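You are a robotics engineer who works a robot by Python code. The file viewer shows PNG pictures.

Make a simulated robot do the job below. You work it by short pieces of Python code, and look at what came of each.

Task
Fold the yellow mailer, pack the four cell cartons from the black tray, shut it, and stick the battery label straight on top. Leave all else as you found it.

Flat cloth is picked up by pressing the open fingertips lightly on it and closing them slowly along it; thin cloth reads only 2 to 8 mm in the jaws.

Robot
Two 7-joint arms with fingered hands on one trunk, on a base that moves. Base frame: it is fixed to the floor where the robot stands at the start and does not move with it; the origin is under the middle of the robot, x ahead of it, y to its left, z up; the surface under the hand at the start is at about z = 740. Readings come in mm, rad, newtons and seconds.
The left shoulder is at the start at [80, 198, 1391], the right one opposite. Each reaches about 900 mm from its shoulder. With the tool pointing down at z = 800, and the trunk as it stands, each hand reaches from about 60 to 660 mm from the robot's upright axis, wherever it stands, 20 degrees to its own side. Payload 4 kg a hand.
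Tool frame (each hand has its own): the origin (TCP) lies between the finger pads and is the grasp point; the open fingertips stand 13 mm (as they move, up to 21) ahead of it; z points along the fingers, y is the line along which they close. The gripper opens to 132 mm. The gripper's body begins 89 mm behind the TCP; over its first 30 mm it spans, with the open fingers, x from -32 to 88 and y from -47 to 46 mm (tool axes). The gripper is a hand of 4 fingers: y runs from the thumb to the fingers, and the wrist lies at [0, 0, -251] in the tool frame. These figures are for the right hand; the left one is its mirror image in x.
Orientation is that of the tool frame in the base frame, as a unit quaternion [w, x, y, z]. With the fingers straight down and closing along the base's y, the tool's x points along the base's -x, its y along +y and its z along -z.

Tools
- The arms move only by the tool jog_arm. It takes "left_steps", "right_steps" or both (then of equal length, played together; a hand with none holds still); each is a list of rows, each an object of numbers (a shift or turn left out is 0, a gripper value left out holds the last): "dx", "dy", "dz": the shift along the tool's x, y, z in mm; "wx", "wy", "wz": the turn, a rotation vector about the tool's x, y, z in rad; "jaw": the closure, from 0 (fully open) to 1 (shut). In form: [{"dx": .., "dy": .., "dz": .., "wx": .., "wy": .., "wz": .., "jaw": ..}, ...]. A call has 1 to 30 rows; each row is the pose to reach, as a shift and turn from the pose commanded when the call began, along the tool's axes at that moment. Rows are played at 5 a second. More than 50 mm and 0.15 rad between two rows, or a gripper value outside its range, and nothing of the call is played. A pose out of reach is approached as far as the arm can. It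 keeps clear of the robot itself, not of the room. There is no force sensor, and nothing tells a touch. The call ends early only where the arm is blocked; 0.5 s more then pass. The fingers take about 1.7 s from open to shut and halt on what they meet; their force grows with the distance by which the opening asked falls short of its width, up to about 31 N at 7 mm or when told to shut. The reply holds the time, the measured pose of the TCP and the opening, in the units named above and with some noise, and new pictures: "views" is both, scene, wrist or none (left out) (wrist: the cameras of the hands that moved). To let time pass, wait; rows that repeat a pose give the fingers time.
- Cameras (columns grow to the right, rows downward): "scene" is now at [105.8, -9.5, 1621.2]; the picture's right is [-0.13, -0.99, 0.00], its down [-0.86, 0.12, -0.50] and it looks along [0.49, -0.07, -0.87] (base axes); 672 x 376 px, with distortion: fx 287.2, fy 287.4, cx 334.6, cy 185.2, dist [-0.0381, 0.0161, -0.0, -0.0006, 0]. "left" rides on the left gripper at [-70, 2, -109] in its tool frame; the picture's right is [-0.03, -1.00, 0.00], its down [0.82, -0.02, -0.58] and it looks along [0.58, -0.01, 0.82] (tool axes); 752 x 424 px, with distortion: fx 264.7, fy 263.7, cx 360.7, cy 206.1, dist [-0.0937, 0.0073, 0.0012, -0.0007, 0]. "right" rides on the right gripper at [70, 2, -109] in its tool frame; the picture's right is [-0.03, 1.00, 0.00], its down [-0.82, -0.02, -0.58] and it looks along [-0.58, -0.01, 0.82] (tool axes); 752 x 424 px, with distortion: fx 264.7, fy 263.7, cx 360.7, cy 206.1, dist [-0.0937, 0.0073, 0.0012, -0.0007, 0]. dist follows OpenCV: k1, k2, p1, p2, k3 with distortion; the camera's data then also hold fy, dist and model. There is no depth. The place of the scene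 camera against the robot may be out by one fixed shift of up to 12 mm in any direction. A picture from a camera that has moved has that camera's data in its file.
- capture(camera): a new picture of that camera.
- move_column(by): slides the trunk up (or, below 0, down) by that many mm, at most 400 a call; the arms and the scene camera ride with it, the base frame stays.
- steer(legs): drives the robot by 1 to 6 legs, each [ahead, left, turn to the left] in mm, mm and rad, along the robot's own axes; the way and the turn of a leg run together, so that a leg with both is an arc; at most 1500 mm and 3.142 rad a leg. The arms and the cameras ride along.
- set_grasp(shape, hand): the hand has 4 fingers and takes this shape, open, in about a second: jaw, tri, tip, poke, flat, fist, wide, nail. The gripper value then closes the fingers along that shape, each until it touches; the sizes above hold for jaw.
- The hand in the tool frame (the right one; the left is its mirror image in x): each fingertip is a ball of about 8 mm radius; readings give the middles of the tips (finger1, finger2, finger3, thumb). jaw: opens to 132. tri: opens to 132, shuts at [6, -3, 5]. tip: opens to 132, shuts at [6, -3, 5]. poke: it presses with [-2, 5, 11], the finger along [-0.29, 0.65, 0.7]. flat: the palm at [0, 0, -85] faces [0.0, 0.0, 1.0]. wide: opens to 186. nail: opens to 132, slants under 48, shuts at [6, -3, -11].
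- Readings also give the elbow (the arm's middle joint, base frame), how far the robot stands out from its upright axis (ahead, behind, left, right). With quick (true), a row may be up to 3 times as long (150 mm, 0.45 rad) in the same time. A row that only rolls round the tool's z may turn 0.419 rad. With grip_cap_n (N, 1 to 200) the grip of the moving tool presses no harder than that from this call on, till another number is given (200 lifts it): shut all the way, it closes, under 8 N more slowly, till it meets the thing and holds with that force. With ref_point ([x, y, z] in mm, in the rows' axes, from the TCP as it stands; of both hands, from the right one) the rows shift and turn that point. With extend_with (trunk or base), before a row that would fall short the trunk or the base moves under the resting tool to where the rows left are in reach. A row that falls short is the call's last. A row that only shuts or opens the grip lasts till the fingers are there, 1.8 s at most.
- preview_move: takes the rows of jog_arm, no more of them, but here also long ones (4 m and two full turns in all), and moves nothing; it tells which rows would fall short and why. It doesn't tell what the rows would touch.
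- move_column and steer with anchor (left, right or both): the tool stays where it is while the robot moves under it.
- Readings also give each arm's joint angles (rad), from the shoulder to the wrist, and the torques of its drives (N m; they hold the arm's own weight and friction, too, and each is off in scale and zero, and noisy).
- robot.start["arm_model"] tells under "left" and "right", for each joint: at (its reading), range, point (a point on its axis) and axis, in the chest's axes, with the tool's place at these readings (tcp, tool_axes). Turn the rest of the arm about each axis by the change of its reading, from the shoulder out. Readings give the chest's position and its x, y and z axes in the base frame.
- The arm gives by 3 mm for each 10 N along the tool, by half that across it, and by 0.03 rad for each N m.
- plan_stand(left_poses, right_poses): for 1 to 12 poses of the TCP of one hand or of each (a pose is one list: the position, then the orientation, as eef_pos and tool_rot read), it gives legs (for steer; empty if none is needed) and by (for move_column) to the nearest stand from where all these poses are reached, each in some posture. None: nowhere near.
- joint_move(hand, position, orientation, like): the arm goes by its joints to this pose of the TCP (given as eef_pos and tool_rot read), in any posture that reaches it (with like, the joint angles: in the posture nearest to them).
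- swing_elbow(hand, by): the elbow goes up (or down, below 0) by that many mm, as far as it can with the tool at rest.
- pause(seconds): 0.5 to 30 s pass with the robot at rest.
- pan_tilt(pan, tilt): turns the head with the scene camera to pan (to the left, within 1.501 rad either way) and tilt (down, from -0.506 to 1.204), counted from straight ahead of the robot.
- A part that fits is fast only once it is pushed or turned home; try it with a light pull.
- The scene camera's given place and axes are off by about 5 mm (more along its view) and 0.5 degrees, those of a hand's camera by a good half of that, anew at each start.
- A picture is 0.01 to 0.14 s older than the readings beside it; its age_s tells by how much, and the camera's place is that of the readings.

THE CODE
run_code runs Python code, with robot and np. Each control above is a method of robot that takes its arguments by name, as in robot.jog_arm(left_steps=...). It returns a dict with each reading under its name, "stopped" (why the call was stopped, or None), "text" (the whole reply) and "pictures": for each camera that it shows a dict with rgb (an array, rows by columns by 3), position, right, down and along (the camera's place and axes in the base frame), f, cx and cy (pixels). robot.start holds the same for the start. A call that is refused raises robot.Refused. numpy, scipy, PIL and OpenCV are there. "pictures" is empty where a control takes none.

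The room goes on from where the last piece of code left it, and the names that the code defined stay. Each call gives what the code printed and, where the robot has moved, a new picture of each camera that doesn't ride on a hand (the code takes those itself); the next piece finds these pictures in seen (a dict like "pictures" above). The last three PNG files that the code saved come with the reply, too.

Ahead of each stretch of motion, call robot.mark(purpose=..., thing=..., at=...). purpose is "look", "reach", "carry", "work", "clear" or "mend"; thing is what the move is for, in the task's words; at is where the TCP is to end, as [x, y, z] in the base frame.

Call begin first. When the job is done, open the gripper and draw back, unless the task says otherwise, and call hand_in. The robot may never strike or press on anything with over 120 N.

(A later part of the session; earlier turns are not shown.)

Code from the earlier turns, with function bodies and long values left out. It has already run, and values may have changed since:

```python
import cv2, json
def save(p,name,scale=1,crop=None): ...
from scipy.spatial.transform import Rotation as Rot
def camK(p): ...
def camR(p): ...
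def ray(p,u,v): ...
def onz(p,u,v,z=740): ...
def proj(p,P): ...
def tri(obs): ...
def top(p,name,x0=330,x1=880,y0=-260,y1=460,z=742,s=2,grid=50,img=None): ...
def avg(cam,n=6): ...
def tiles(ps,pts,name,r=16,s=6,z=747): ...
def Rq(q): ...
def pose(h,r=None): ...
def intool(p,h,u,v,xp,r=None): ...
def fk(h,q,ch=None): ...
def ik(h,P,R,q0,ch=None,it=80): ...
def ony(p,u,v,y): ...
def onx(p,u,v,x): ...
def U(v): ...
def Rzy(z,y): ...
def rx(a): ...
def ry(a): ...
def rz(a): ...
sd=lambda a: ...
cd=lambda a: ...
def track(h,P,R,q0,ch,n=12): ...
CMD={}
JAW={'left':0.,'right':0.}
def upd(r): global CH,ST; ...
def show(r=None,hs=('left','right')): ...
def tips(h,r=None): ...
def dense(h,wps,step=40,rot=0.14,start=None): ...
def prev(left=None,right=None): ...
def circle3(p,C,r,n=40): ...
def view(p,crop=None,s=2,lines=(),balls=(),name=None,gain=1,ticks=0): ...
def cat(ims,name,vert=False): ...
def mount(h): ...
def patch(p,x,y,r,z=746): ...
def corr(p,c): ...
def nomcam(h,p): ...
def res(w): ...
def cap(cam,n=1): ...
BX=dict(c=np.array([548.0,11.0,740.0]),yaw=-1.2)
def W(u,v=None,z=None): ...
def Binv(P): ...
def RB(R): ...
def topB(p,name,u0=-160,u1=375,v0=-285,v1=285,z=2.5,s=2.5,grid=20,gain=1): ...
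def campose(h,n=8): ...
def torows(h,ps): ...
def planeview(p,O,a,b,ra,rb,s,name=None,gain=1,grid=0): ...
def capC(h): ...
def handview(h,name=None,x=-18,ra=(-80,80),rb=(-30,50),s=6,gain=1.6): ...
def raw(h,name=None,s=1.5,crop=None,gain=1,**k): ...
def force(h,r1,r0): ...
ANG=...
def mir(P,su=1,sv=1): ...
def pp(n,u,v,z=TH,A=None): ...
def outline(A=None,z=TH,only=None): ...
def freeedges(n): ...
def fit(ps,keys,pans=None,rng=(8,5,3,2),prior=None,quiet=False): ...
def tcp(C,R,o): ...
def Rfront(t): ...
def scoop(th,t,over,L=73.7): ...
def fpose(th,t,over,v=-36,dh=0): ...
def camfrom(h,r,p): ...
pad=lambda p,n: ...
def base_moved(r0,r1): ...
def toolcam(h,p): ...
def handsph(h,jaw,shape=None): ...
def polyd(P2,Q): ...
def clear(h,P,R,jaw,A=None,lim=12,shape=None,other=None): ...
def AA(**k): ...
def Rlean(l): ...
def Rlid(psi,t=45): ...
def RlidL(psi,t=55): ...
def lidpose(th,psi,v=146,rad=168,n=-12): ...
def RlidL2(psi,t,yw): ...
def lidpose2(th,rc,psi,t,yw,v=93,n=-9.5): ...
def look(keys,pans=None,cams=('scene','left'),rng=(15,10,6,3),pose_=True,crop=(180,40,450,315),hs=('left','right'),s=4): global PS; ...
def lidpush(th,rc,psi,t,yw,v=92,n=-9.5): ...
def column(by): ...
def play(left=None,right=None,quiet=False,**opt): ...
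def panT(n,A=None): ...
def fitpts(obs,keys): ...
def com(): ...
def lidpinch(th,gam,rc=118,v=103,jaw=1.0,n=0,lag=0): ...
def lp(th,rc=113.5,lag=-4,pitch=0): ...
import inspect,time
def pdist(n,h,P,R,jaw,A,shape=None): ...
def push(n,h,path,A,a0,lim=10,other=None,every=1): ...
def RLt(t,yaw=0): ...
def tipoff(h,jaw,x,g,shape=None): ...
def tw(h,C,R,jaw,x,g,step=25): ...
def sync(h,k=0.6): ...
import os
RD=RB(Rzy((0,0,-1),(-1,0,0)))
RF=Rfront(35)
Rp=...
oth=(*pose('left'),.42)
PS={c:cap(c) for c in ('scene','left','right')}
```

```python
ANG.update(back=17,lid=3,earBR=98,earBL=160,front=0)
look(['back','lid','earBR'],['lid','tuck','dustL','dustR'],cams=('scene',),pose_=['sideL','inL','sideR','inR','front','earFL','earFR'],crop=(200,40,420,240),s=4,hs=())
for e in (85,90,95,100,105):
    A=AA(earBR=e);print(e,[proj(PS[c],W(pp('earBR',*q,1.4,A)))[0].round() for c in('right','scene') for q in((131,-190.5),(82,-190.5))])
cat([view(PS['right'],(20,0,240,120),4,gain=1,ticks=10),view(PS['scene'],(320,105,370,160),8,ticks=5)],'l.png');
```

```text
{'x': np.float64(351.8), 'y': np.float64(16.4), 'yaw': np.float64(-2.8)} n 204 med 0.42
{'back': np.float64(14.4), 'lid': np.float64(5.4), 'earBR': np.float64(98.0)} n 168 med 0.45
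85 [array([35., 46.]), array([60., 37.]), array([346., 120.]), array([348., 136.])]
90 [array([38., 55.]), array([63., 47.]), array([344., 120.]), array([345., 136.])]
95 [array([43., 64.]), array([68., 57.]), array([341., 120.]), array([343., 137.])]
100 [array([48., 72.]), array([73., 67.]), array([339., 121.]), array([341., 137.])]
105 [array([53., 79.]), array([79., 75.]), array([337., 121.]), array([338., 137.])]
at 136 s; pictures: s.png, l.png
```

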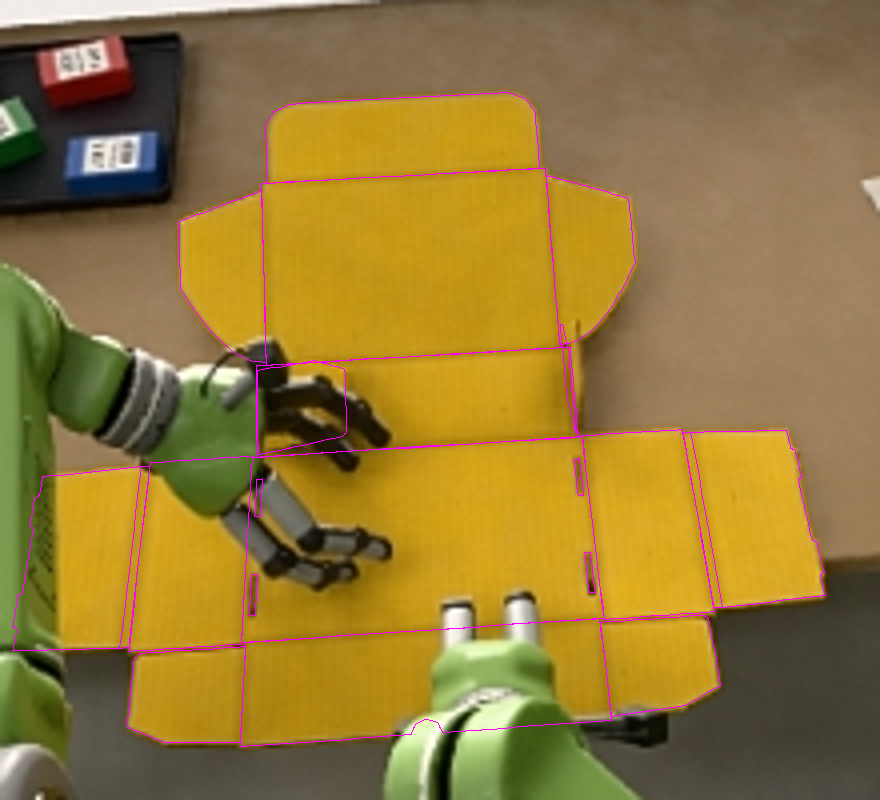

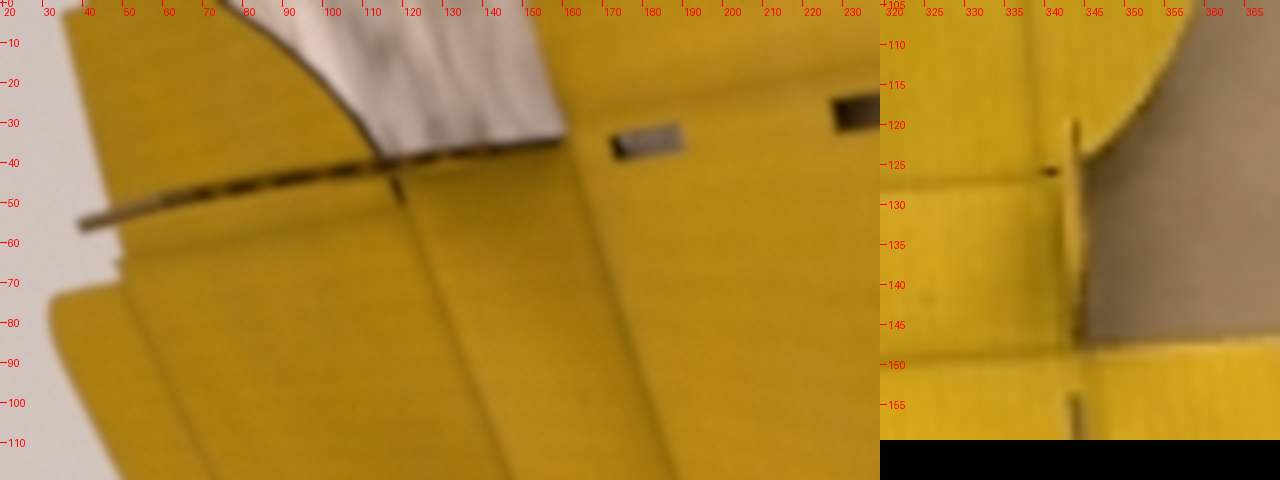

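```python
ANG['earBR']=91
sync('right',.5)
Pl=CMD['left'][0];Rl=CMD['left'][1];print(Binv(Pl),Binv(tips('left')))
du=rz(BX['yaw'])@np.array([1.,0,0])
Lp=[(Pl+[0,0,9],Rl,.43)]+[(Pl+[0,0,10]+du*24*t,Rl,.43+.37*t) for t in (.33,.67,1)]+[(Pl+[0,0,5]+du*24,Rl,.8),(Pl+du*24,Rl,.8)]
RF=Rfront(35)
def fw(th,r=58,v=-27,tilt=35,j=.45,step=22): return tw('right',(-76-r*cd(th)-9.4*sd(th),v,1.4+r*sd(th)-9.4*cd(th)),Rfront(tilt),j,-18,1,step)
Rp=[(CMD['right'][0],CMD['right'][1],.45)]*3+dense('right',[tw('right',(-148,-27,-17),RF,.45,-18,1,20),tw('right',(-134,-27,-17),RF,.45,-18,1,20)]+[fw(t) for t in (0,12,25,40,57,75,92,110)]+[fw(126,56,tilt=32),fw(140,55,tilt=28),fw(152,54,tilt=25)])
oth=(pose('left')[0]+du*24,Rl,.8)
push('front','right',Rp,AA(),0,lim=8,other=oth)
for f in (110,130,152,160): print(f,clear('left',*oth,AA(front=f),15))
prev(Lp,Rp);
```

```text
[13.011 42.712 14.   ] [[ 58.941  26.764  38.587]
 [ 58.901  51.942  12.854]
 [-30.801  51.359  12.701]
 [-31.764  25.265  38.645]]
0 [-129.  -45.   13.] 0.45 front 0 F-d 11 [-164.  -27.  -13.] []
1 [-129.  -45.   13.] 0.45 front 0 F-d 11 [-164.  -27.  -13.] []
2 [-129.  -45.   13.] 0.45 front 0 F-d 11 [-164.  -27.  -13.] []
3 [-112.  -45.    9.] 0.45 front 0 F-d 6 [-157.  -27.  -12.] []
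4 [-98. -45.   9.] 0.45 front 4 F-m 0 [-157.  -27.   -6.] []
5 [-98. -45.  18.] 0.45 front 10 F-m 0 [-157.  -27.   -6.] []
6 [-99. -45.  31.] 0.45 front 18 F-m 1 [-152.  -27.   -9.] []
7 [-97. -45.  44.] 0.45 front 27 F-m 0 [-154.  -27.   -9.] []
8 [-91. -45.  58.] 0.45 front 40 F-d 0 [-134.  -27.   -8.] []
9 [-80. -45.  71.] 0.45 front 57 F-d 0 [-134.  -27.   -8.] []
10 [-65. -45.  81.] 0.45 front 75 F-d 0 [-134.  -27.   -8.] []
11 [-48. -45.  86.] 0.45 front 92 F-d 0 [-134.  -27.   -8.] []
12 [-29. -45.  86.] 0.45 front 110 F-d 0 [-134.  -27.   -8.] []
13 [-14. -45.  77.] 0.45 front 127 F-d 1 [-132.  -27.   -9.] []
14 [ -1. -45.  66.] 0.45 front 141 F-d 1 [-131.  -27.   -9.] []
15 [  7. -45.  55.] 0.45 front 152 F-d 0 [-130.  -27.   -8.] []
110 ['base:F+d(in) 2', 'base:T+d(in) 2', 'back:F+d(in) 11', 'earBL:F+m(out) -4', 'table:T+d 5']
130 ['base:F+d(in) 2', 'base:T+d(in) 2', 'front:T+p(in) 15', 'back:F+d(in) 11', 'earBL:F+m(out) -4', 'table:T+d 5']
152 ['base:F+d(in) 2', 'base:T+d(in) 2', 'front:T+m(out) 2', 'back:F+d(in) 11', 'earBL:F+m(out) -4', 'table:T+d 5']
160 ['base:F+d(in) 2', 'base:T+d(in) 2', 'front:T+m(out) 2', 'back:F+d(in) 11', 'earBL:F+m(out) -4', 'table:T+d 5']
every row is in reach
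left fingertips at the last pose, as now bent (base frame): [[432.0, 37.0, 765.0], [433.0, 63.0, 739.0], [343.0, 67.0, 739.0], [341.0, 41.0, 765.0]]
right fingertips at the last pose, as now bent (base frame): [[323.0, -46.0, 774.0], [325.0, -10.0, 774.0], [395.0, -13.0, 806.0], [397.0, -49.0, 808.0]]
at 136 s; pictures: scene
```

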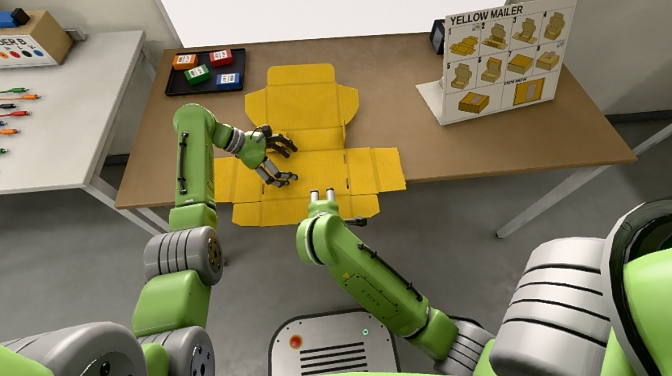

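```python
Lp=[(Pl+[0,0,9],Rl,.43)]+[(Pl+[0,0,10]+du*30*t,Rl,.43+.42*t) for t in (.25,.5,.75,1)]+[(Pl+[0,0,5]+du*30,Rl,.85),(Pl+du*30,Rl,.85)]
Rq_=Rp[:1]*5+Rp[3:4]
robot.mark(purpose='reach',thing='front wall of the yellow mailer',at=list(map(float,Rq_[-1][0])))
r=play(Lp,Rq_)
print(Binv(tips('left')))
look(['back','lid'],['lid','tuck','dustL','dustR'],cams=('scene',),pose_=['sideL','inL','sideR','inR','front','earFL','earFR'],crop=(200,40,420,240),s=4)
```

```text
t 137.8 stopped: None chest [-185.8, -0.5, 1187.8]
left [398.5  56.3 770. ]  err [ 1.6 -0.7 16. ] [-0.1  0.5  0.2] w 26.1 jaw 
   tips [[-18.1, 18.1, 4.9], [18.6, 17.2, 5.2], [18.4, -38.1, 6.0], [-18.7, -17.9, 5.0]] 
   q [0.068, 0.283, 0.787, 0.515, 1.48, -2.065, 0.627] tq [0.0, 3.18, 0.73, -0.53, -4.71, -1.35, -0.67] elb [104.2, 210.7, 979.9]
right [237.8 -24.  749.4]  err [ 0.5 -0.9 -0.1] [ 0.   0.2 -0.2] w 72.5 nail 
   tips [[18.2, 44.8, 5.5], [-18.2, 44.2, 4.6], [-17.9, -44.0, 4.3], [17.5, -44.4, 4.7]] 
   q [-0.738, -0.564, 0.719, 1.765, 2.166, 1.782, 0.183] tq [1.04, 2.32, 6.72, 9.06, -0.22, -0.31, 0.04] elb [-124.7, -219.0, 885.9]
[[62.848 25.795 39.226]
 [61.758 51.46  12.998]
 [ 6.455 50.823 13.047]
 [26.851 25.348 39.888]]
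{'x': np.float64(353.1), 'y': np.float64(16.0), 'yaw': np.float64(-3.0)} n 212 med 0.42
{'back': np.float64(15.5), 'lid': np.float64(3.8)} n 165 med 0.45
at 139 s; pictures: scene, l.png, s.png
```

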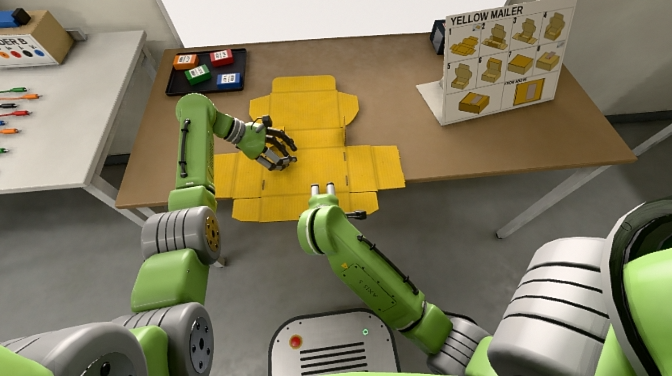

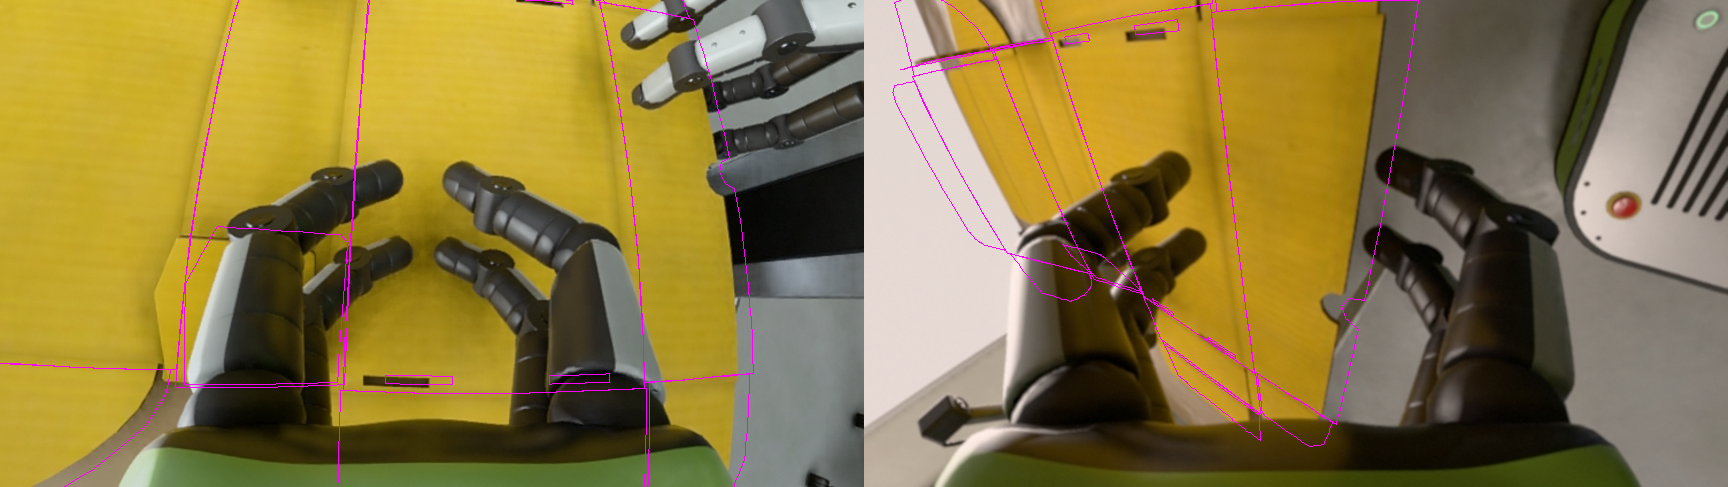

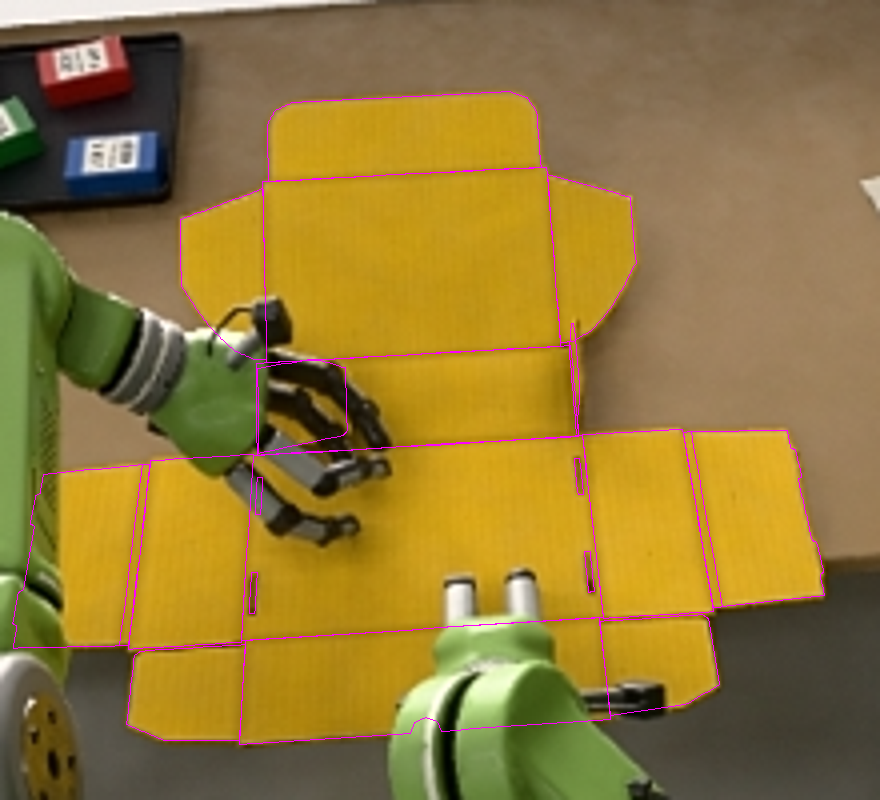

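```python
BX['c'][0]+=10
look(['back','lid'],['lid','tuck','dustL','dustR'],cams=('scene',),pose_=['sideL','inL','sideR','inR','front','earFL','earFR'],crop=(200,40,420,240),s=4)
r=robot.capture(camera='scene');print(r['text'][:900])
```

```text
{'x': np.float64(362.2), 'y': np.float64(17.1), 'yaw': np.float64(-3.5)} n 214 med 0.44
{'back': np.float64(1.9), 'lid': np.float64(5.0)} n 164 med 0.47
taken
at 139 s; pictures: l.png, s.png
```

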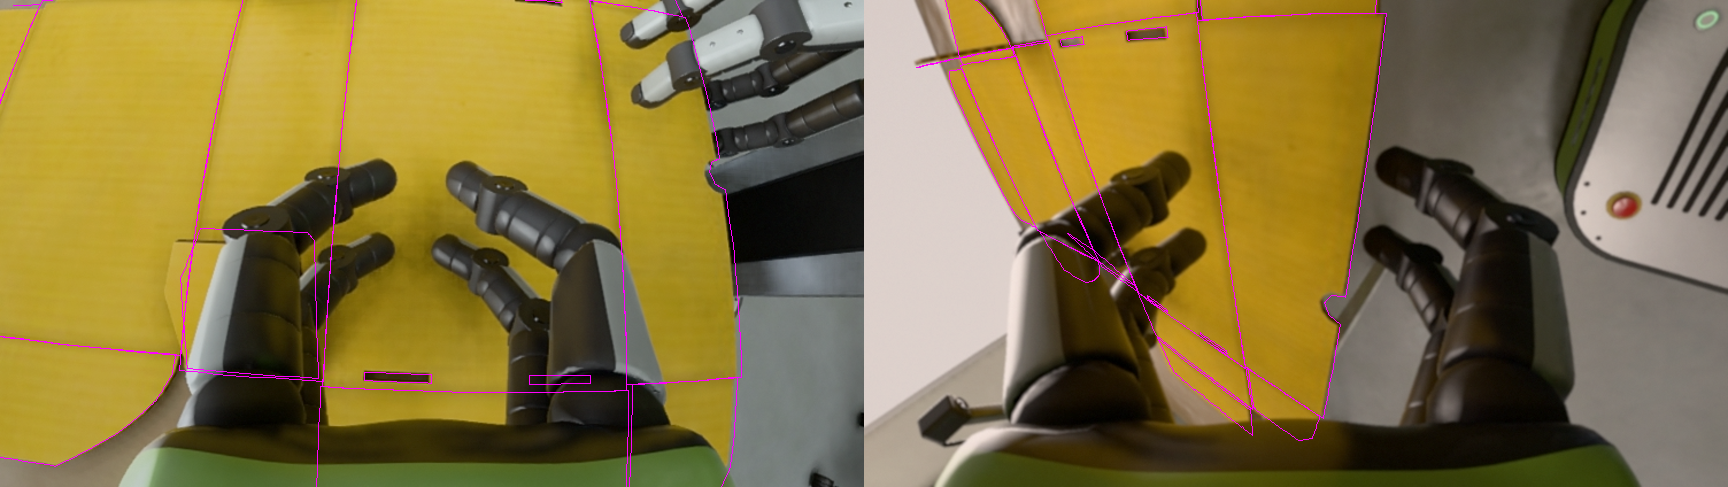

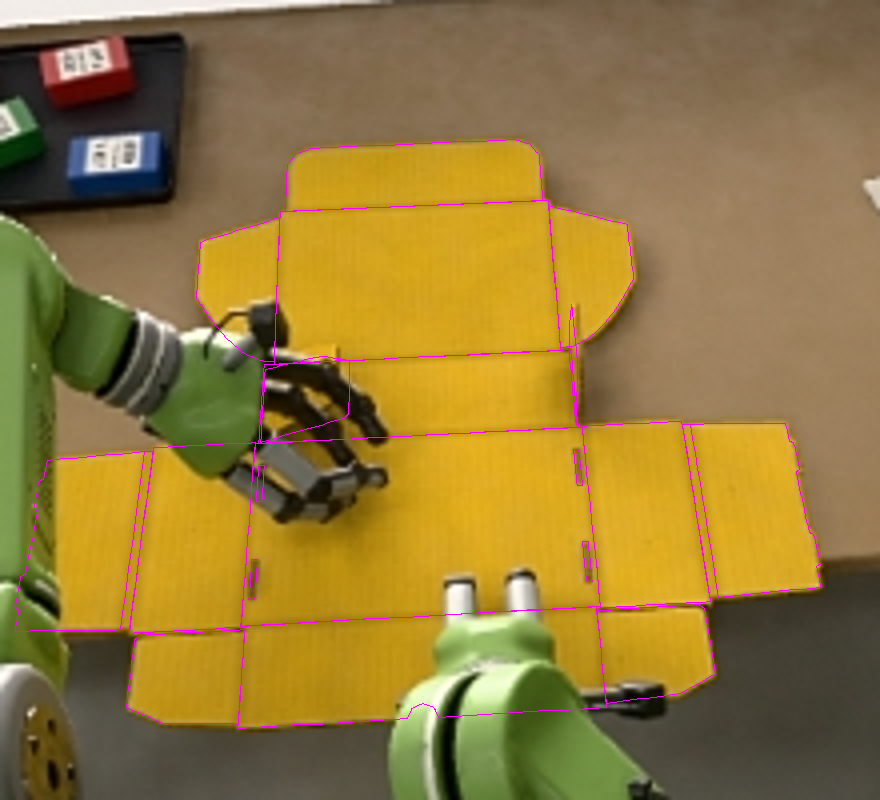

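```python
ANG['earBL']=150
RF=Rfront(35)
Rp=dense('right',[tw('right',(-148,-27,-17),RF,.45,-18,1,20),tw('right',(-134,-27,-17),RF,.45,-18,1,20)]+[fw(t) for t in (0,12,25,40,57,75,92,110)]+[fw(126,56,tilt=32),fw(140,55,tilt=28),fw(152,54,tilt=25)])
oth=(*pose('left'),.85);print(Binv(oth[0]))
push('front','right',Rp,AA(),0,lim=8,other=oth)
for f in (130,140,145,152,160): print(f,[c for c in clear('left',*oth,AA(front=f),15) if 'F' in c[:5] or 'front' in c])
prev(None,Rp);
```

```text
[33.773 41.331 30.   ]
0 [-112.  -45.    9.] 0.45 front 0 F-d 6 [-157.  -27.  -12.] []
1 [-98. -45.   9.] 0.45 front 4 F-m 0 [-157.  -27.   -6.] []
2 [-98. -45.  18.] 0.45 front 10 F-m 0 [-157.  -27.   -6.] []
3 [-99. -45.  31.] 0.45 front 18 F-m 1 [-152.  -27.   -9.] []
4 [-97. -45.  44.] 0.45 front 27 F-m 0 [-154.  -27.   -9.] []
5 [-91. -45.  58.] 0.45 front 40 F-d 0 [-134.  -27.   -8.] []
6 [-80. -45.  71.] 0.45 front 58 F-d 1 [-134.  -27.   -9.] []
7 [-65. -45.  81.] 0.45 front 75 F-d 0 [-134.  -27.   -8.] []
8 [-48. -45.  86.] 0.45 front 92 F-d 0 [-134.  -27.   -8.] []
9 [-29. -45.  86.] 0.45 front 111 F-d 1 [-134.  -27.   -9.] []
10 [-14. -45.  77.] 0.45 front 127 F-d 1 [-132.  -27.   -9.] []
11 [ -1. -45.  66.] 0.45 front 140 F+d 0 [-131.  -63.   -8.] []
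12 [  7. -45.  55.] 0.45 front 153 F+d 1 [-130.  -63.   -9.] []
130 ['front:T+p(in) 12']
140 ['front:T+p(in) 1']
145 ['front:T+p(in) -1']
152 ['front:T+m(in) -0']
160 ['front:T+m(out) 0']
every row is in reach
right fingertips at the last pose, as now bent (base frame): [[328.0, -44.0, 772.0], [330.0, -8.0, 772.0], [410.0, -13.0, 808.0], [408.0, -49.0, 809.0]]
at 139 s; pictures: scene
```

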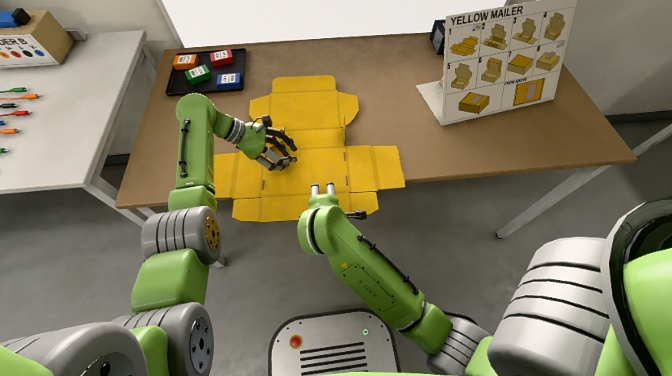

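```python
def settle(n=6):
    a=robot.capture(camera='scene')['pictures']['scene']['rgb'].astype(float)
    for i in range(n):
        time.sleep(.25);b=robot.capture(camera='scene')['pictures']['scene']['rgb'].astype(float)
        d=(np.abs(cv2.GaussianBlur(a-b,(0,0),1.2)).max(2)>25).sum();a=b
        if d<8: return
    print('still moving',d)
robot.mark(purpose='work',thing='front wall of the yellow mailer',at=list(map(float,Rp[10][0])))
r=play(None,Rp[:11]);settle()
ANG['front']=125;ANG['earFL']=ANG['earFR']=-5
look(['front'],['front','earFL','earFR'],cams=('scene','left'),pose_=['sideL','inL','sideR','inR'],crop=(200,40,420,240),s=4)
print(Binv(tips('left')))
```

```text
t 141.7 stopped: None chest [-185.5, -0.7, 1188.8]
right [344.2 -26.2 820.4]  err [-1.5  0.7  3.6] [0.  0.4 0.3] w 72.4 nail 
   tips [[18.1, 41.0, 5.0], [-17.9, 41.8, 4.7], [-17.9, -44.0, 4.3], [17.5, -44.4, 4.7]] 
   q [-0.51, -0.265, 0.883, 1.477, 2.206, 1.976, -0.161] tq [1.84, 6.2, 8.62, 8.41, -0.32, -0.82, 0.01] elb [-31.8, -160.3, 911.6]
{'x': np.float64(364.8), 'y': np.float64(14.7), 'yaw': np.float64(-3.0)} n 159 med 0.43
{'front': np.float64(123.8)} n 45 med 0.42
[[51.983 28.158 38.456]
 [51.348 53.901 12.29 ]
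 [17.919 54.283 12.766]
 [15.996 27.161 37.951]]
at 142 s; pictures: scene, l.png, s.png
```

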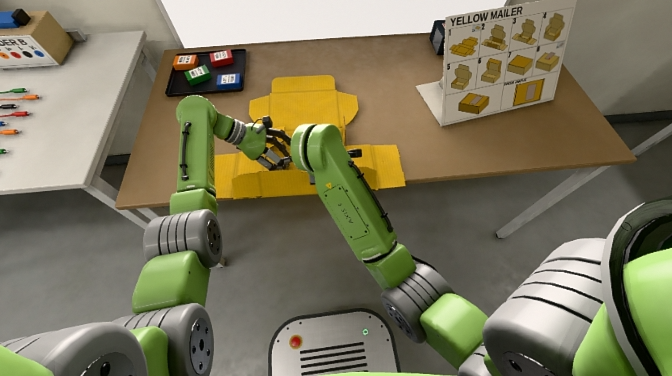

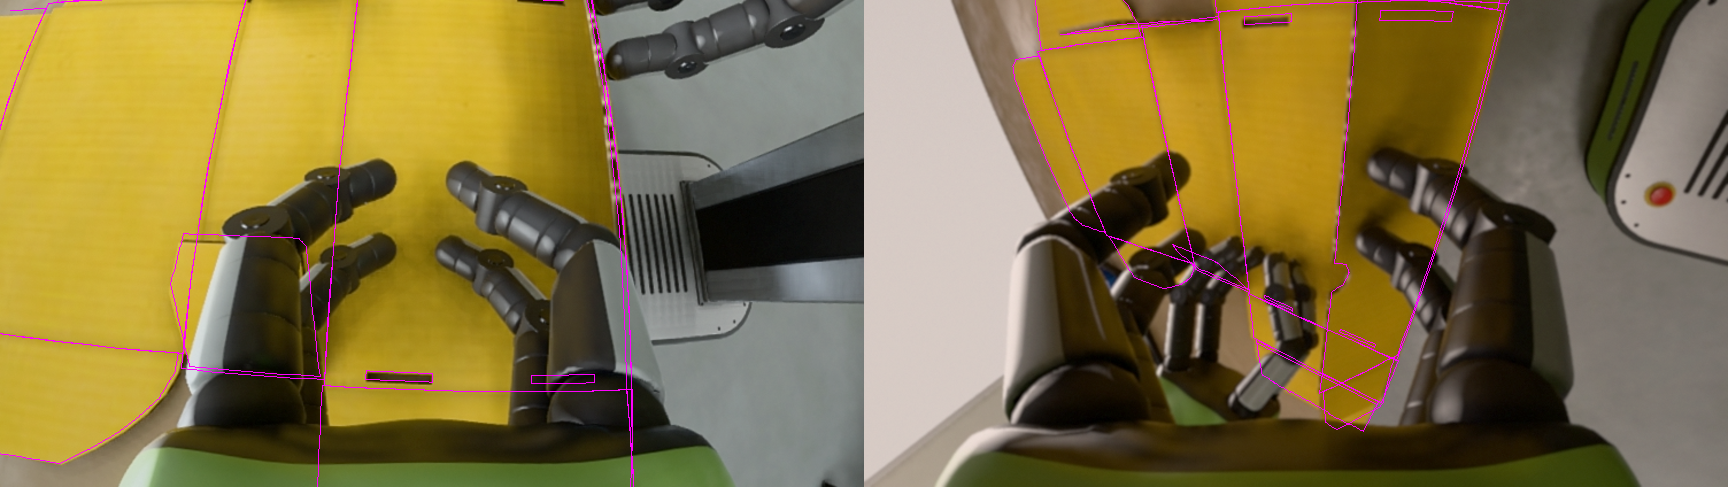

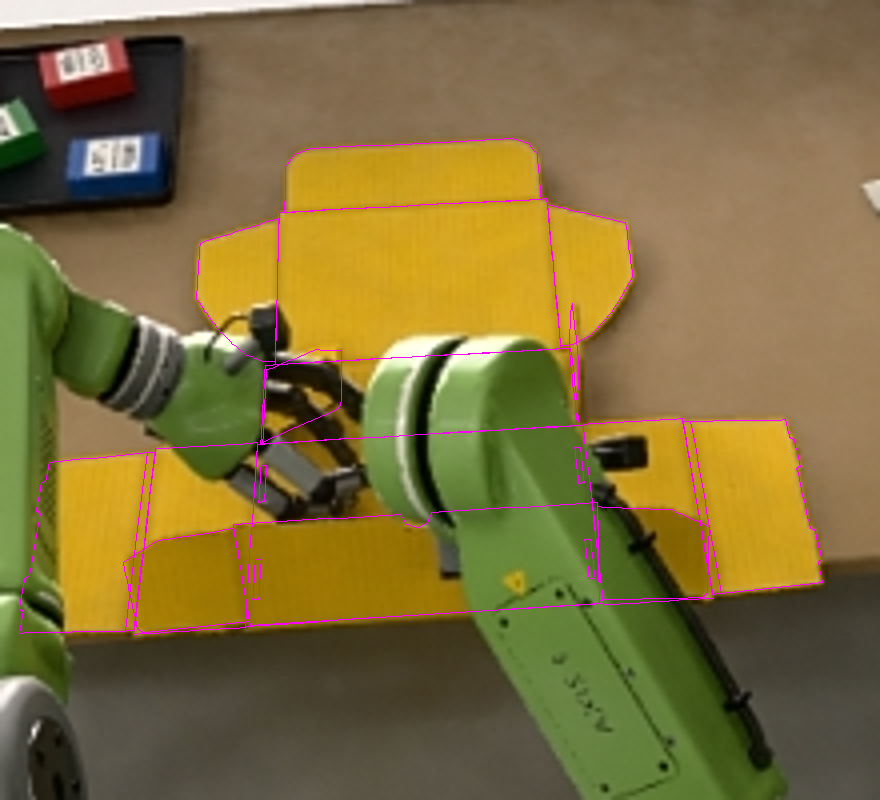

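```python
def about(h,C,axis,deg,jaw=None,P=None,R=None):
    P=CMD[h][0] if P is None else P;R=CMD[h][1] if R is None else R
    Q=Rot.from_rotvec(np.radians(deg)*U(axis)).as_matrix();C=np.array(C,float)
    return (C+Q@(P-C),Q@R,JAW[h] if jaw is None else jaw)
dv=rz(BX['yaw'])@np.array([0,1.,0]);du=rz(BX['yaw'])@np.array([1.,0,0])
Cc=CMD['left'][0]+CMD['left'][1]@tipoff('left',.85,18,1)
Lp=[about('left',Cc,dv,a) for a in (6,12)]
act=(Lp[-1][0]+[0,0,16],Lp[-1][1],.85)
for f in (140,150,160): print(f,[c for c in clear('left',*act,AA(front=f),15) if 'F' in c[:5] or 'front' in c])
Rp=dense('right',[fw(134,56,tilt=30),fw(146,55,tilt=27),fw(154,54,tilt=25),fw(161,54,tilt=25)])
push('front','right',Rp,AA(),124,lim=8,other=act)
robot.mark(purpose='work',thing='front wall of the yellow mailer',at=list(map(float,Rp[-1][0])))
r=play(Lp,Rp);settle()
ANG['front']=157;ANG['earFL']=ANG['earFR']=-20
look(['front','earFL','earFR'],['front','earFL','earFR'],cams=('scene','left'),pose_=['sideL','inL','sideR','inR'],crop=(200,40,420,240),s=4)
```

```text
140 ['front:T+m(in) 9']
150 ['front:T+m(in) 6']
160 ['front:T+m(out) 5']
0 [ -6. -45.  71.] 0.45 front 135 F-d 1 [-132.  -27.   -9.] []
1 [  3. -45.  61.] 0.45 front 146 F-d 0 [-131.  -27.   -8.] []
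2 [  8. -45.  53.] 0.45 front 154 F-d 0 [-130.  -27.   -8.] []
3 [ 12. -45.  48.] 0.45 front 162 F-d 1 [-130.  -27.   -9.] []
t 143.0 stopped: None chest [-189.3, -0.3, 1189.4]
left [403.3  57.7 772. ]  err [ 2.7  0.9 14.6] [-0.2 -2.1  0.3] w 20.9 jaw 
   tips [[-18.1, 18.1, 4.9], [18.7, 19.9, 5.4], [18.4, -18.2, 6.1], [-18.7, -17.9, 5.0]] 
   q [0.063, 0.522, 0.616, 0.344, 1.497, -2.117, 0.71] tq [-1.75, 3.46, 1.09, -0.96, -2.98, -1.39, 0.18] elb [148.4, 211.4, 1007.4]
right [370.4 -28.2 806.1]  err [-3.6  2.7 18.3] [ 0.4  1.7 -0.1] w 72.4 nail 
   tips [[17.2, 46.5, 3.9], [-18.0, 45.7, 4.5], [-17.9, -44.0, 4.3], [17.5, -44.4, 4.7]] 
   q [-0.428, -0.089, 0.862, 1.269, 2.262, 2.068, -0.265] tq [3.7, 2.21, 1.16, -2.03, -0.48, -1.54, 0.02] elb [12.8, -146.2, 930.1]
{'x': np.float64(365.3), 'y': np.float64(15.0), 'yaw': np.float64(-3.0)} n 141 med 0.43
{'front': np.float64(142.3), 'earFL': np.float64(-37.8), 'earFR': np.float64(-36.3)} n 57 med 0.41
at 143 s; pictures: scene, l.png, s.png
```

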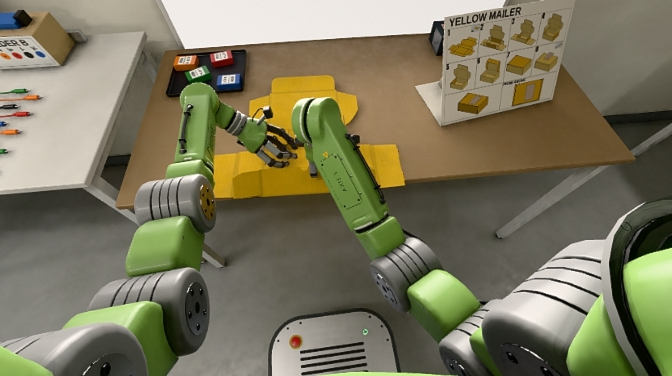

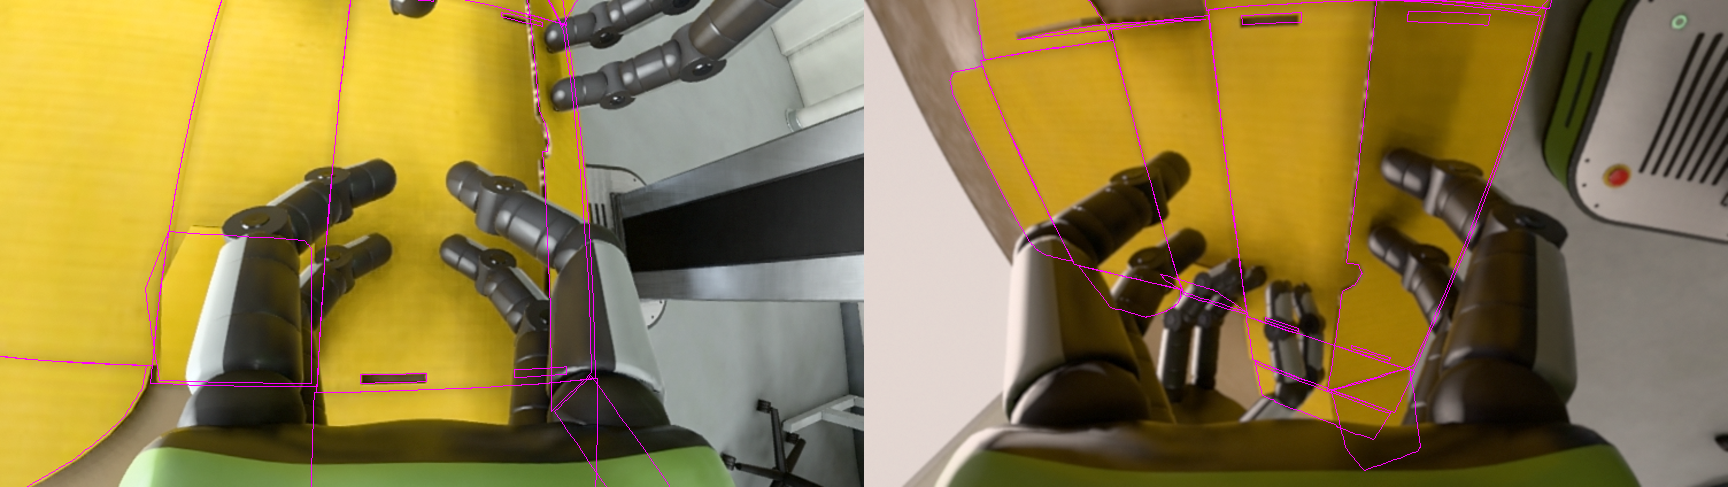

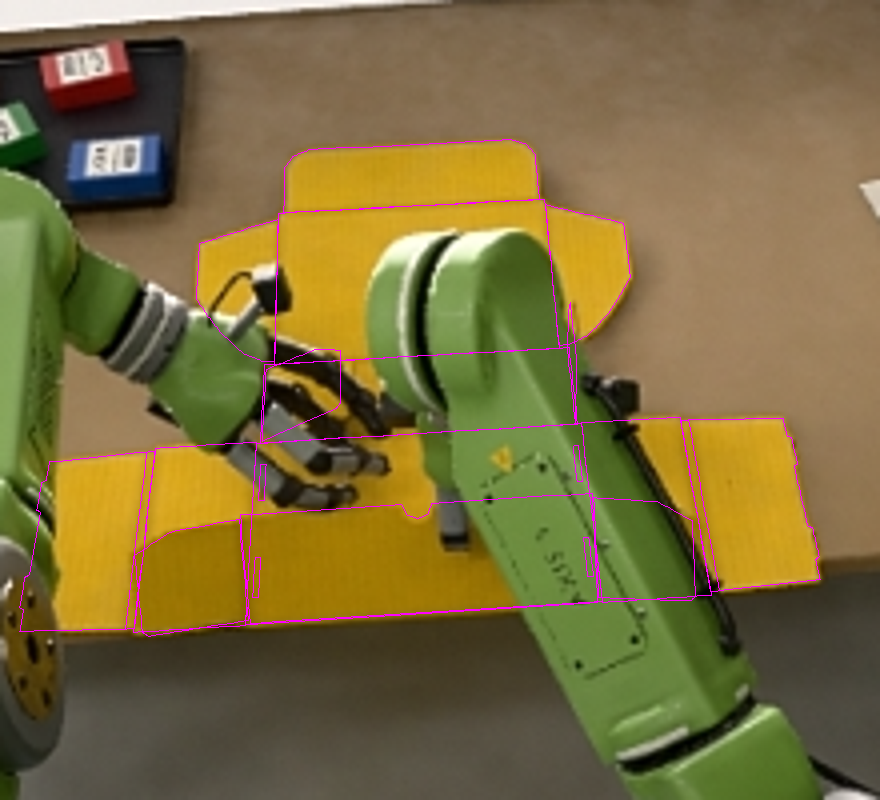

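```python
Rp=dense('right',[fw(146,55,tilt=25),fw(132,56,tilt=25),fw(112,58,tilt=25),fw(92,58,tilt=25),fw(72,58,tilt=25)])
Lp=[(CMD['left'][0],CMD['left'][1],.85)]*3+[about('left',Cc,dv,a) for a in (-6,-12)]
R25=Rfront(25)
Rp+=dense('right',[tw('right',(-130,-35,70),R25,.45,-18,1,30),tw('right',(-100,-70,108),R25,.4,-18,-1,45),tw('right',(-132,-125,80),R25,.35,-18,-1,45),tw('right',(-140,-165,36),R25,.3,-18,-1,40)],start=Rp[-1])
for k,p in enumerate(Rp): print(k,Binv(p[0]).round(0),round(p[2],2),clear('right',*p,AA(front=72,earFL=-20,earFR=-20),10))
prev(Lp,Rp);
```

```text
0 [  4. -45.  60.] 0.45 []
1 [ -6. -45.  69.] 0.45 []
2 [-23. -45.  79.] 0.45 ['front:F-m(in) 7']
3 [-44. -45.  80.] 0.45 ['front:F-m(in) -8']
4 [-63. -45.  74.] 0.45 ['front:F-d(out) 0']
5 [-77. -49.  82.] 0.45 []
6 [-90. -53.  90.] 0.45 []
7 [-118.  -70.   91.] 0.43 []
8 [-145.  -88.   92.] 0.4 []
9 [-163. -115.   78.] 0.38 []
10 [-180. -143.   63.] 0.35 []
11 [-186. -163.   40.] 0.32 []
12 [-191. -183.   18.] 0.3 []
every row is in reach
left fingertips at the last pose, as now bent (base frame): [[411.0, 38.0, 765.0], [414.0, 64.0, 739.0], [376.0, 65.0, 738.0], [375.0, 39.0, 765.0]]
right fingertips at the last pose, as now bent (base frame): [[124.0, -174.0, 735.0], [126.0, -138.0, 735.0], [208.0, -142.0, 772.0], [206.0, -178.0, 772.0]]
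at 143 s; pictures: scene
```

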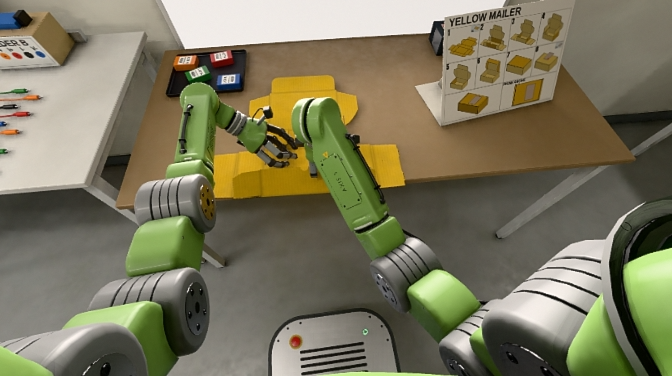

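```python
R8=Rfront(8);R15=Rfront(16)
Rp=dense('right',[fw(146,55,tilt=25),fw(132,56,tilt=25),fw(112,58,tilt=25),fw(92,58,tilt=25),fw(74,58,tilt=25)])
Rp+=dense('right',[tw('right',(-128,-38,74),Rfront(20),.45,-18,1,35),tw('right',(-100,-75,106),Rfront(13),.45,-18,-1,48),tw('right',(-136,-128,80),R8,.45,-18,-1,48),tw('right',(-140,-165,34),R8,.45,-18,-1,40)],start=Rp[-1])
for k,p in enumerate(Rp): print(k,Binv(p[0]).round(0),round(p[2],2),clear('right',*p,AA(front=72,earFL=-20,earFR=-20),10))
robot.mark(purpose='reach',thing='right front ear of the yellow mailer',at=list(map(float,Rp[-1][0])))
r=play(Lp,Rp);settle()
ANG['front']=72;ANG['earFL']=ANG['earFR']=-18
look(['front','earFL','earFR'],['front','earFL','earFR'],cams=('scene','left','right'),pose_=['sideL','inL','sideR','inR'],crop=(200,40,420,240),s=4)
```

```text
0 [  4. -45.  60.] 0.45 []
1 [ -6. -45.  69.] 0.45 []
2 [-23. -45.  79.] 0.45 ['front:F-m(in) 7']
3 [-44. -45.  80.] 0.45 ['front:F-m(in) -8']
4 [-61. -45.  74.] 0.45 ['front:F-d(out) -2']
5 [-87. -56.  90.] 0.45 []
6 [-115.  -74.   94.] 0.45 []
7 [-143.  -93.   97.] 0.45 []
8 [-162. -119.   86.] 0.45 []
9 [-180. -146.   75.] 0.45 []
10 [-182. -164.   52.] 0.45 []
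11 [-184. -183.   29.] 0.45 []
t 145.9 stopped: None chest [-186.1, -1.3, 1189.9]
left [400.5  57.9 769.9]  err [ 3.6  0.9 15.9] [-0.3 -1.1  0.4] w 20.0 jaw 
   tips [[-18.1, 18.1, 4.9], [18.3, 17.2, 5.4], [17.7, -15.2, 3.5], [-18.7, -17.9, 5.0]] 
   q [0.073, 0.267, 0.773, 0.552, 1.471, -2.044, 0.602] tq [-1.35, 2.02, -0.06, -1.55, -3.88, -1.38, -0.06] elb [102.9, 211.0, 971.6]
right [ 173.8 -159.7  771.5]  err [ 1.8 -1.5  2.4] [ 0.  -0.1  0. ] w 72.7 nail 
   tips [[18.3, 44.3, 4.8], [-17.3, 44.2, 4.7], [-17.9, -44.0, 4.3], [17.5, -44.4, 4.7]] 
   q [-0.159, -0.817, 1.079, 1.745, 2.21, 2.393, -0.702] tq [0.56, 1.34, 7.2, 8.37, 0.13, -0.1, 0.05] elb [-143.5, -208.6, 921.7]
{'x': np.float64(365.1), 'y': np.float64(15.4), 'yaw': np.float64(-2.8)} n 121 med 0.54
{'front': np.float64(76.8), 'earFL': np.float64(-10.3), 'earFR': np.float64(-20.9)} n 84 med 0.62
at 146 s; pictures: scene, l.png, s.png
```

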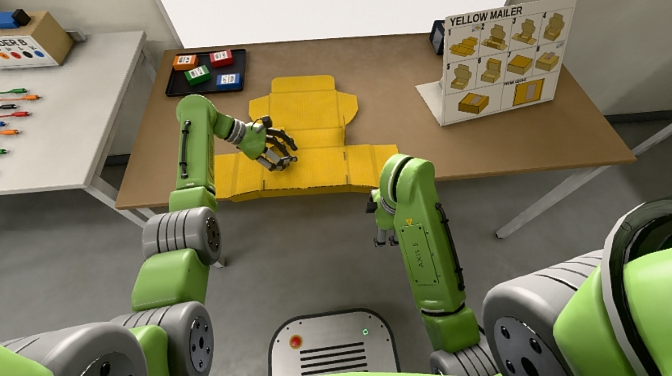

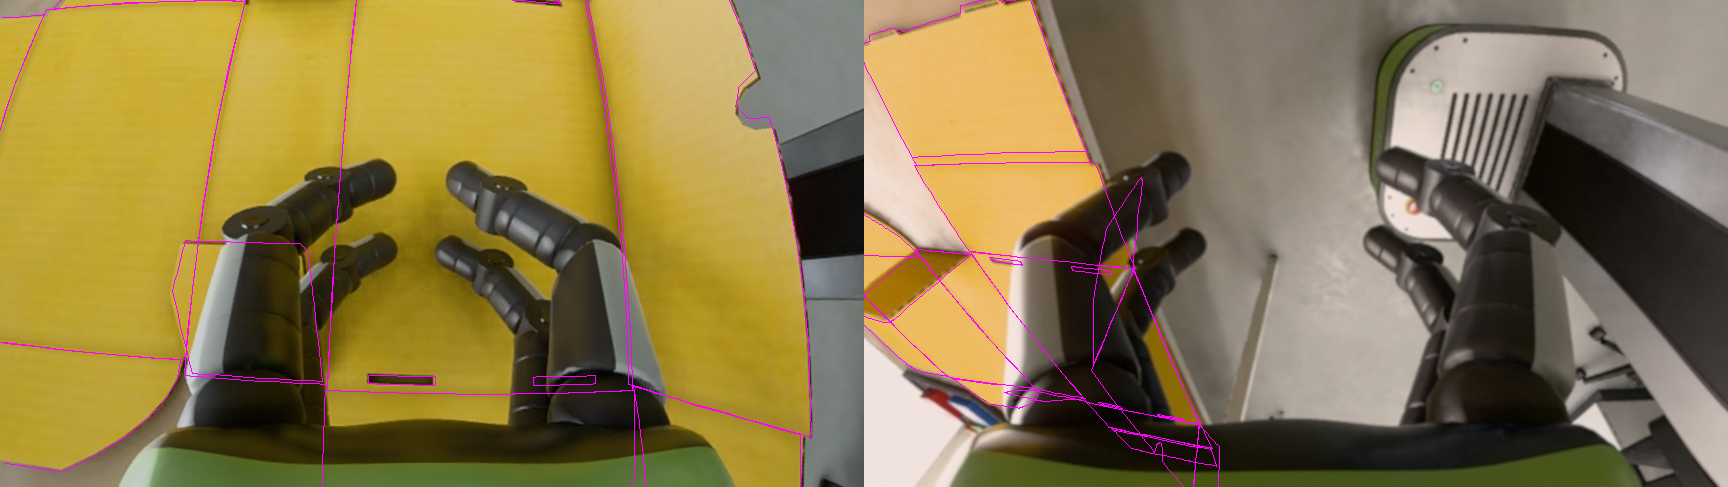

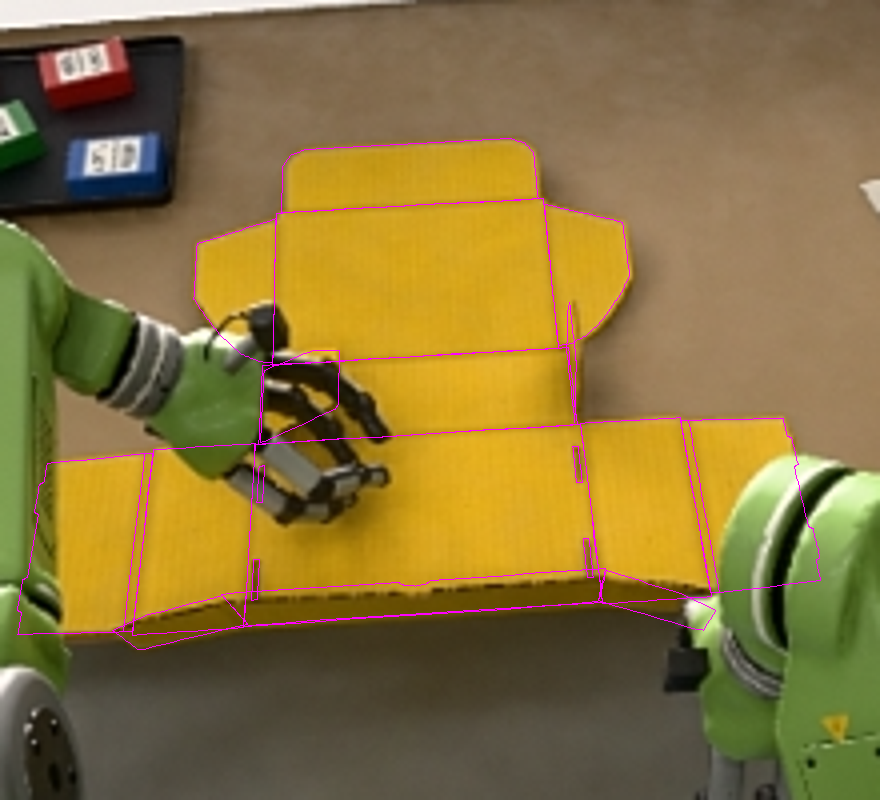

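```python
ANG['earFL']=ANG['earFR']=-3
sync('right',.6)
R8=Rfront(8);R0_=Rfront(0)
ptsF=[((-108,-167,26),.42,8),((-84,-166,22),.36,8),((-62,-162,21),.3,6),((-44,-150,22),.25,4),((-33,-135,24),.22,2),((-28,-117,26),.22,0),((-29,-98,29),.25,0),((-35,-80,32),.33,0)]
Rp=dense('right',[tw('right',C,Rfront(t),j,-18,-1) for C,j,t in ptsF])
Rp+=dense('right',[(W(-84,-87,38),R0_,.5),(W(-81,-81,34),R0_,.68),(W(-79,-79,32),R0_,.8),(W(-78,-79,32),R0_,.9)],start=Rp[-1])
oth=(*pose('left'),.85)
for th in (72,90): print(th);push('earFR','right',Rp,AA(front=th),-3,lim=5,other=oth)
prev(None,Rp);
```

```text
72
0 [-169. -184.   27.] 0.44 earFR -3 T-m 10 [-152. -167.  -17.] []
1 [-154. -185.   23.] 0.42 earFR 3 T-m 0 [-144. -167.   -9.] []
2 [-134. -184.   20.] 0.36 earFR 27 T-m 1 [-143. -166.  -10.] []
3 [-116. -180.   20.] 0.3 earFR 48 T-p 0 [-144. -172.  -10.] []
4 [-102. -168.   23.] 0.25 earFR 68 T-p 0 [-139. -175.  -10.] []
5 [ -93. -153.   27.] 0.22 earFR 85 T-p 1 [-138. -179.  -11.] []
6 [ -87. -135.   31.] 0.22 earFR 101 T-d 0 [ -85. -170.   -8.] []
7 [ -86. -116.   34.] 0.25 earFR 120 T-d 0 [ -88. -174.   -8.] []
8 [-87. -98.  37.] 0.33 earFR 137 T-d 0 [ -92. -178.   -8.] []
9 [-86. -93.  38.] 0.42 earFR 143 T-d 1 [ -95. -179.   -9.] []
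10 [-84. -87.  38.] 0.5 earFR 147 T-d 0 [-103. -182.   -8.] []
11 [-83. -84.  36.] 0.59 earFR 151 T-d 1 [-108. -182.   -9.] []
12 [-81. -81.  34.] 0.68 earFR 155 T-d 1 [-110. -183.   -9.] []
13 [-79. -79.  32.] 0.8 earFR 161 T-d 1 [-110. -181.   -9.] ['front:F+d(out) 1']
14 [-78. -79.  32.] 0.9 earFR 180 F-d -6 [-121. -174.    4.] ['front:F-d(out) -6']
90
0 [-169. -184.   27.] 0.44 earFR -3 T-m 30 [-125. -169.  -39.] []
1 [-154. -185.   23.] 0.42 earFR -3 T-m 15 [-121. -168.  -24.] []
2 [-134. -184.   20.] 0.36 earFR 5 T-m 1 [-118. -165.  -10.] []
3 [-116. -180.   20.] 0.3 earFR 31 T-m 0 [-117. -163.   -9.] []
4 [-102. -168.   23.] 0.25 earFR 58 T-m 0 [-118. -161.   -9.] []
5 [ -93. -153.   27.] 0.22 earFR 81 T-m 0 [-120. -162.   -9.] []
6 [ -87. -135.   31.] 0.22 earFR 104 T-m 0 [-139. -163.   -9.] []
7 [ -86. -116.   34.] 0.25 earFR 125 T-m 0 [-142. -167.   -9.] []
8 [-87. -98.  37.] 0.33 earFR 143 T-d 1 [-107. -172.   -9.] []
9 [-86. -93.  38.] 0.42 earFR 149 T-d 0 [-108. -174.   -8.] []
10 [-84. -87.  38.] 0.5 earFR 156 T-d 1 [-115. -176.   -9.] []
11 [-83. -84.  36.] 0.59 earFR 161 T-d 1 [-119. -176.   -9.] []
12 [-81. -81.  34.] 0.68 earFR 165 T-d 0 [-120. -177.   -8.] []
13 [-79. -79.  32.] 0.8 earFR 171 T-d 0 [-118. -177.   -8.] []
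14 [-78. -79.  32.] 0.9 earFR 177 T-d 0 [-118. -175.   -8.] ['front:T+d(in) 3']
every row is in reach
right fingertips at the last pose, as now bent (base frame): [[238.0, -75.0, 766.0], [240.0, -39.0, 766.0], [327.0, -43.0, 765.0], [326.0, -79.0, 765.0]]
at 146 s; pictures: scene
```

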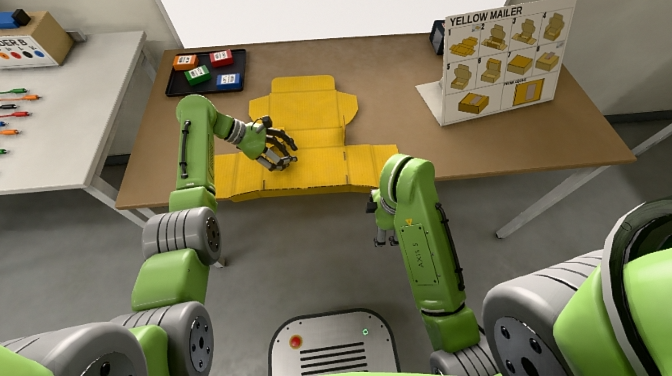

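```python
Rp=Rp[:-1]+[(W(-77,-79,32),R0_,.9),(W(-77,-79,32),R0_,1.0)]
robot.mark(purpose='work',thing='right front ear of the yellow mailer',at=list(map(float,Rp[-1][0])))
r=play(None,Rp,grip_cap_n=12);settle()
ANG['front']=84;ANG['earFR']=170
look(['front'],['front','earFL'],cams=('scene','left'),pose_=['sideL','inL','sideR','inR'],crop=(200,40,420,240),s=4)
```

```text
t 149.8 stopped: None chest [-185.2, -0.7, 1188.0]
right [282.6 -59.2 769.3]  err [-1.7  0.5 -2.7] [-0.1  0.2  0.3] w 33.9 nail 
   tips [[18.0, 13.2, -13.5], [-17.8, 13.5, -14.1], [-18.1, -38.0, 4.8], [18.9, -27.5, -10.3]] 
   q [-0.342, -0.199, 1.037, 1.114, 2.112, 2.559, -0.639] tq [1.68, 8.54, 10.81, 10.34, -0.22, -0.35, 0.27] elb [6.8, -158.7, 937.7]
{'x': np.float64(364.6), 'y': np.float64(15.0), 'yaw': np.float64(-2.9)} n 128 med 0.45
{'front': np.float64(82.6)} n 57 med 0.98
at 150 s; pictures: scene, l.png, s.png
```

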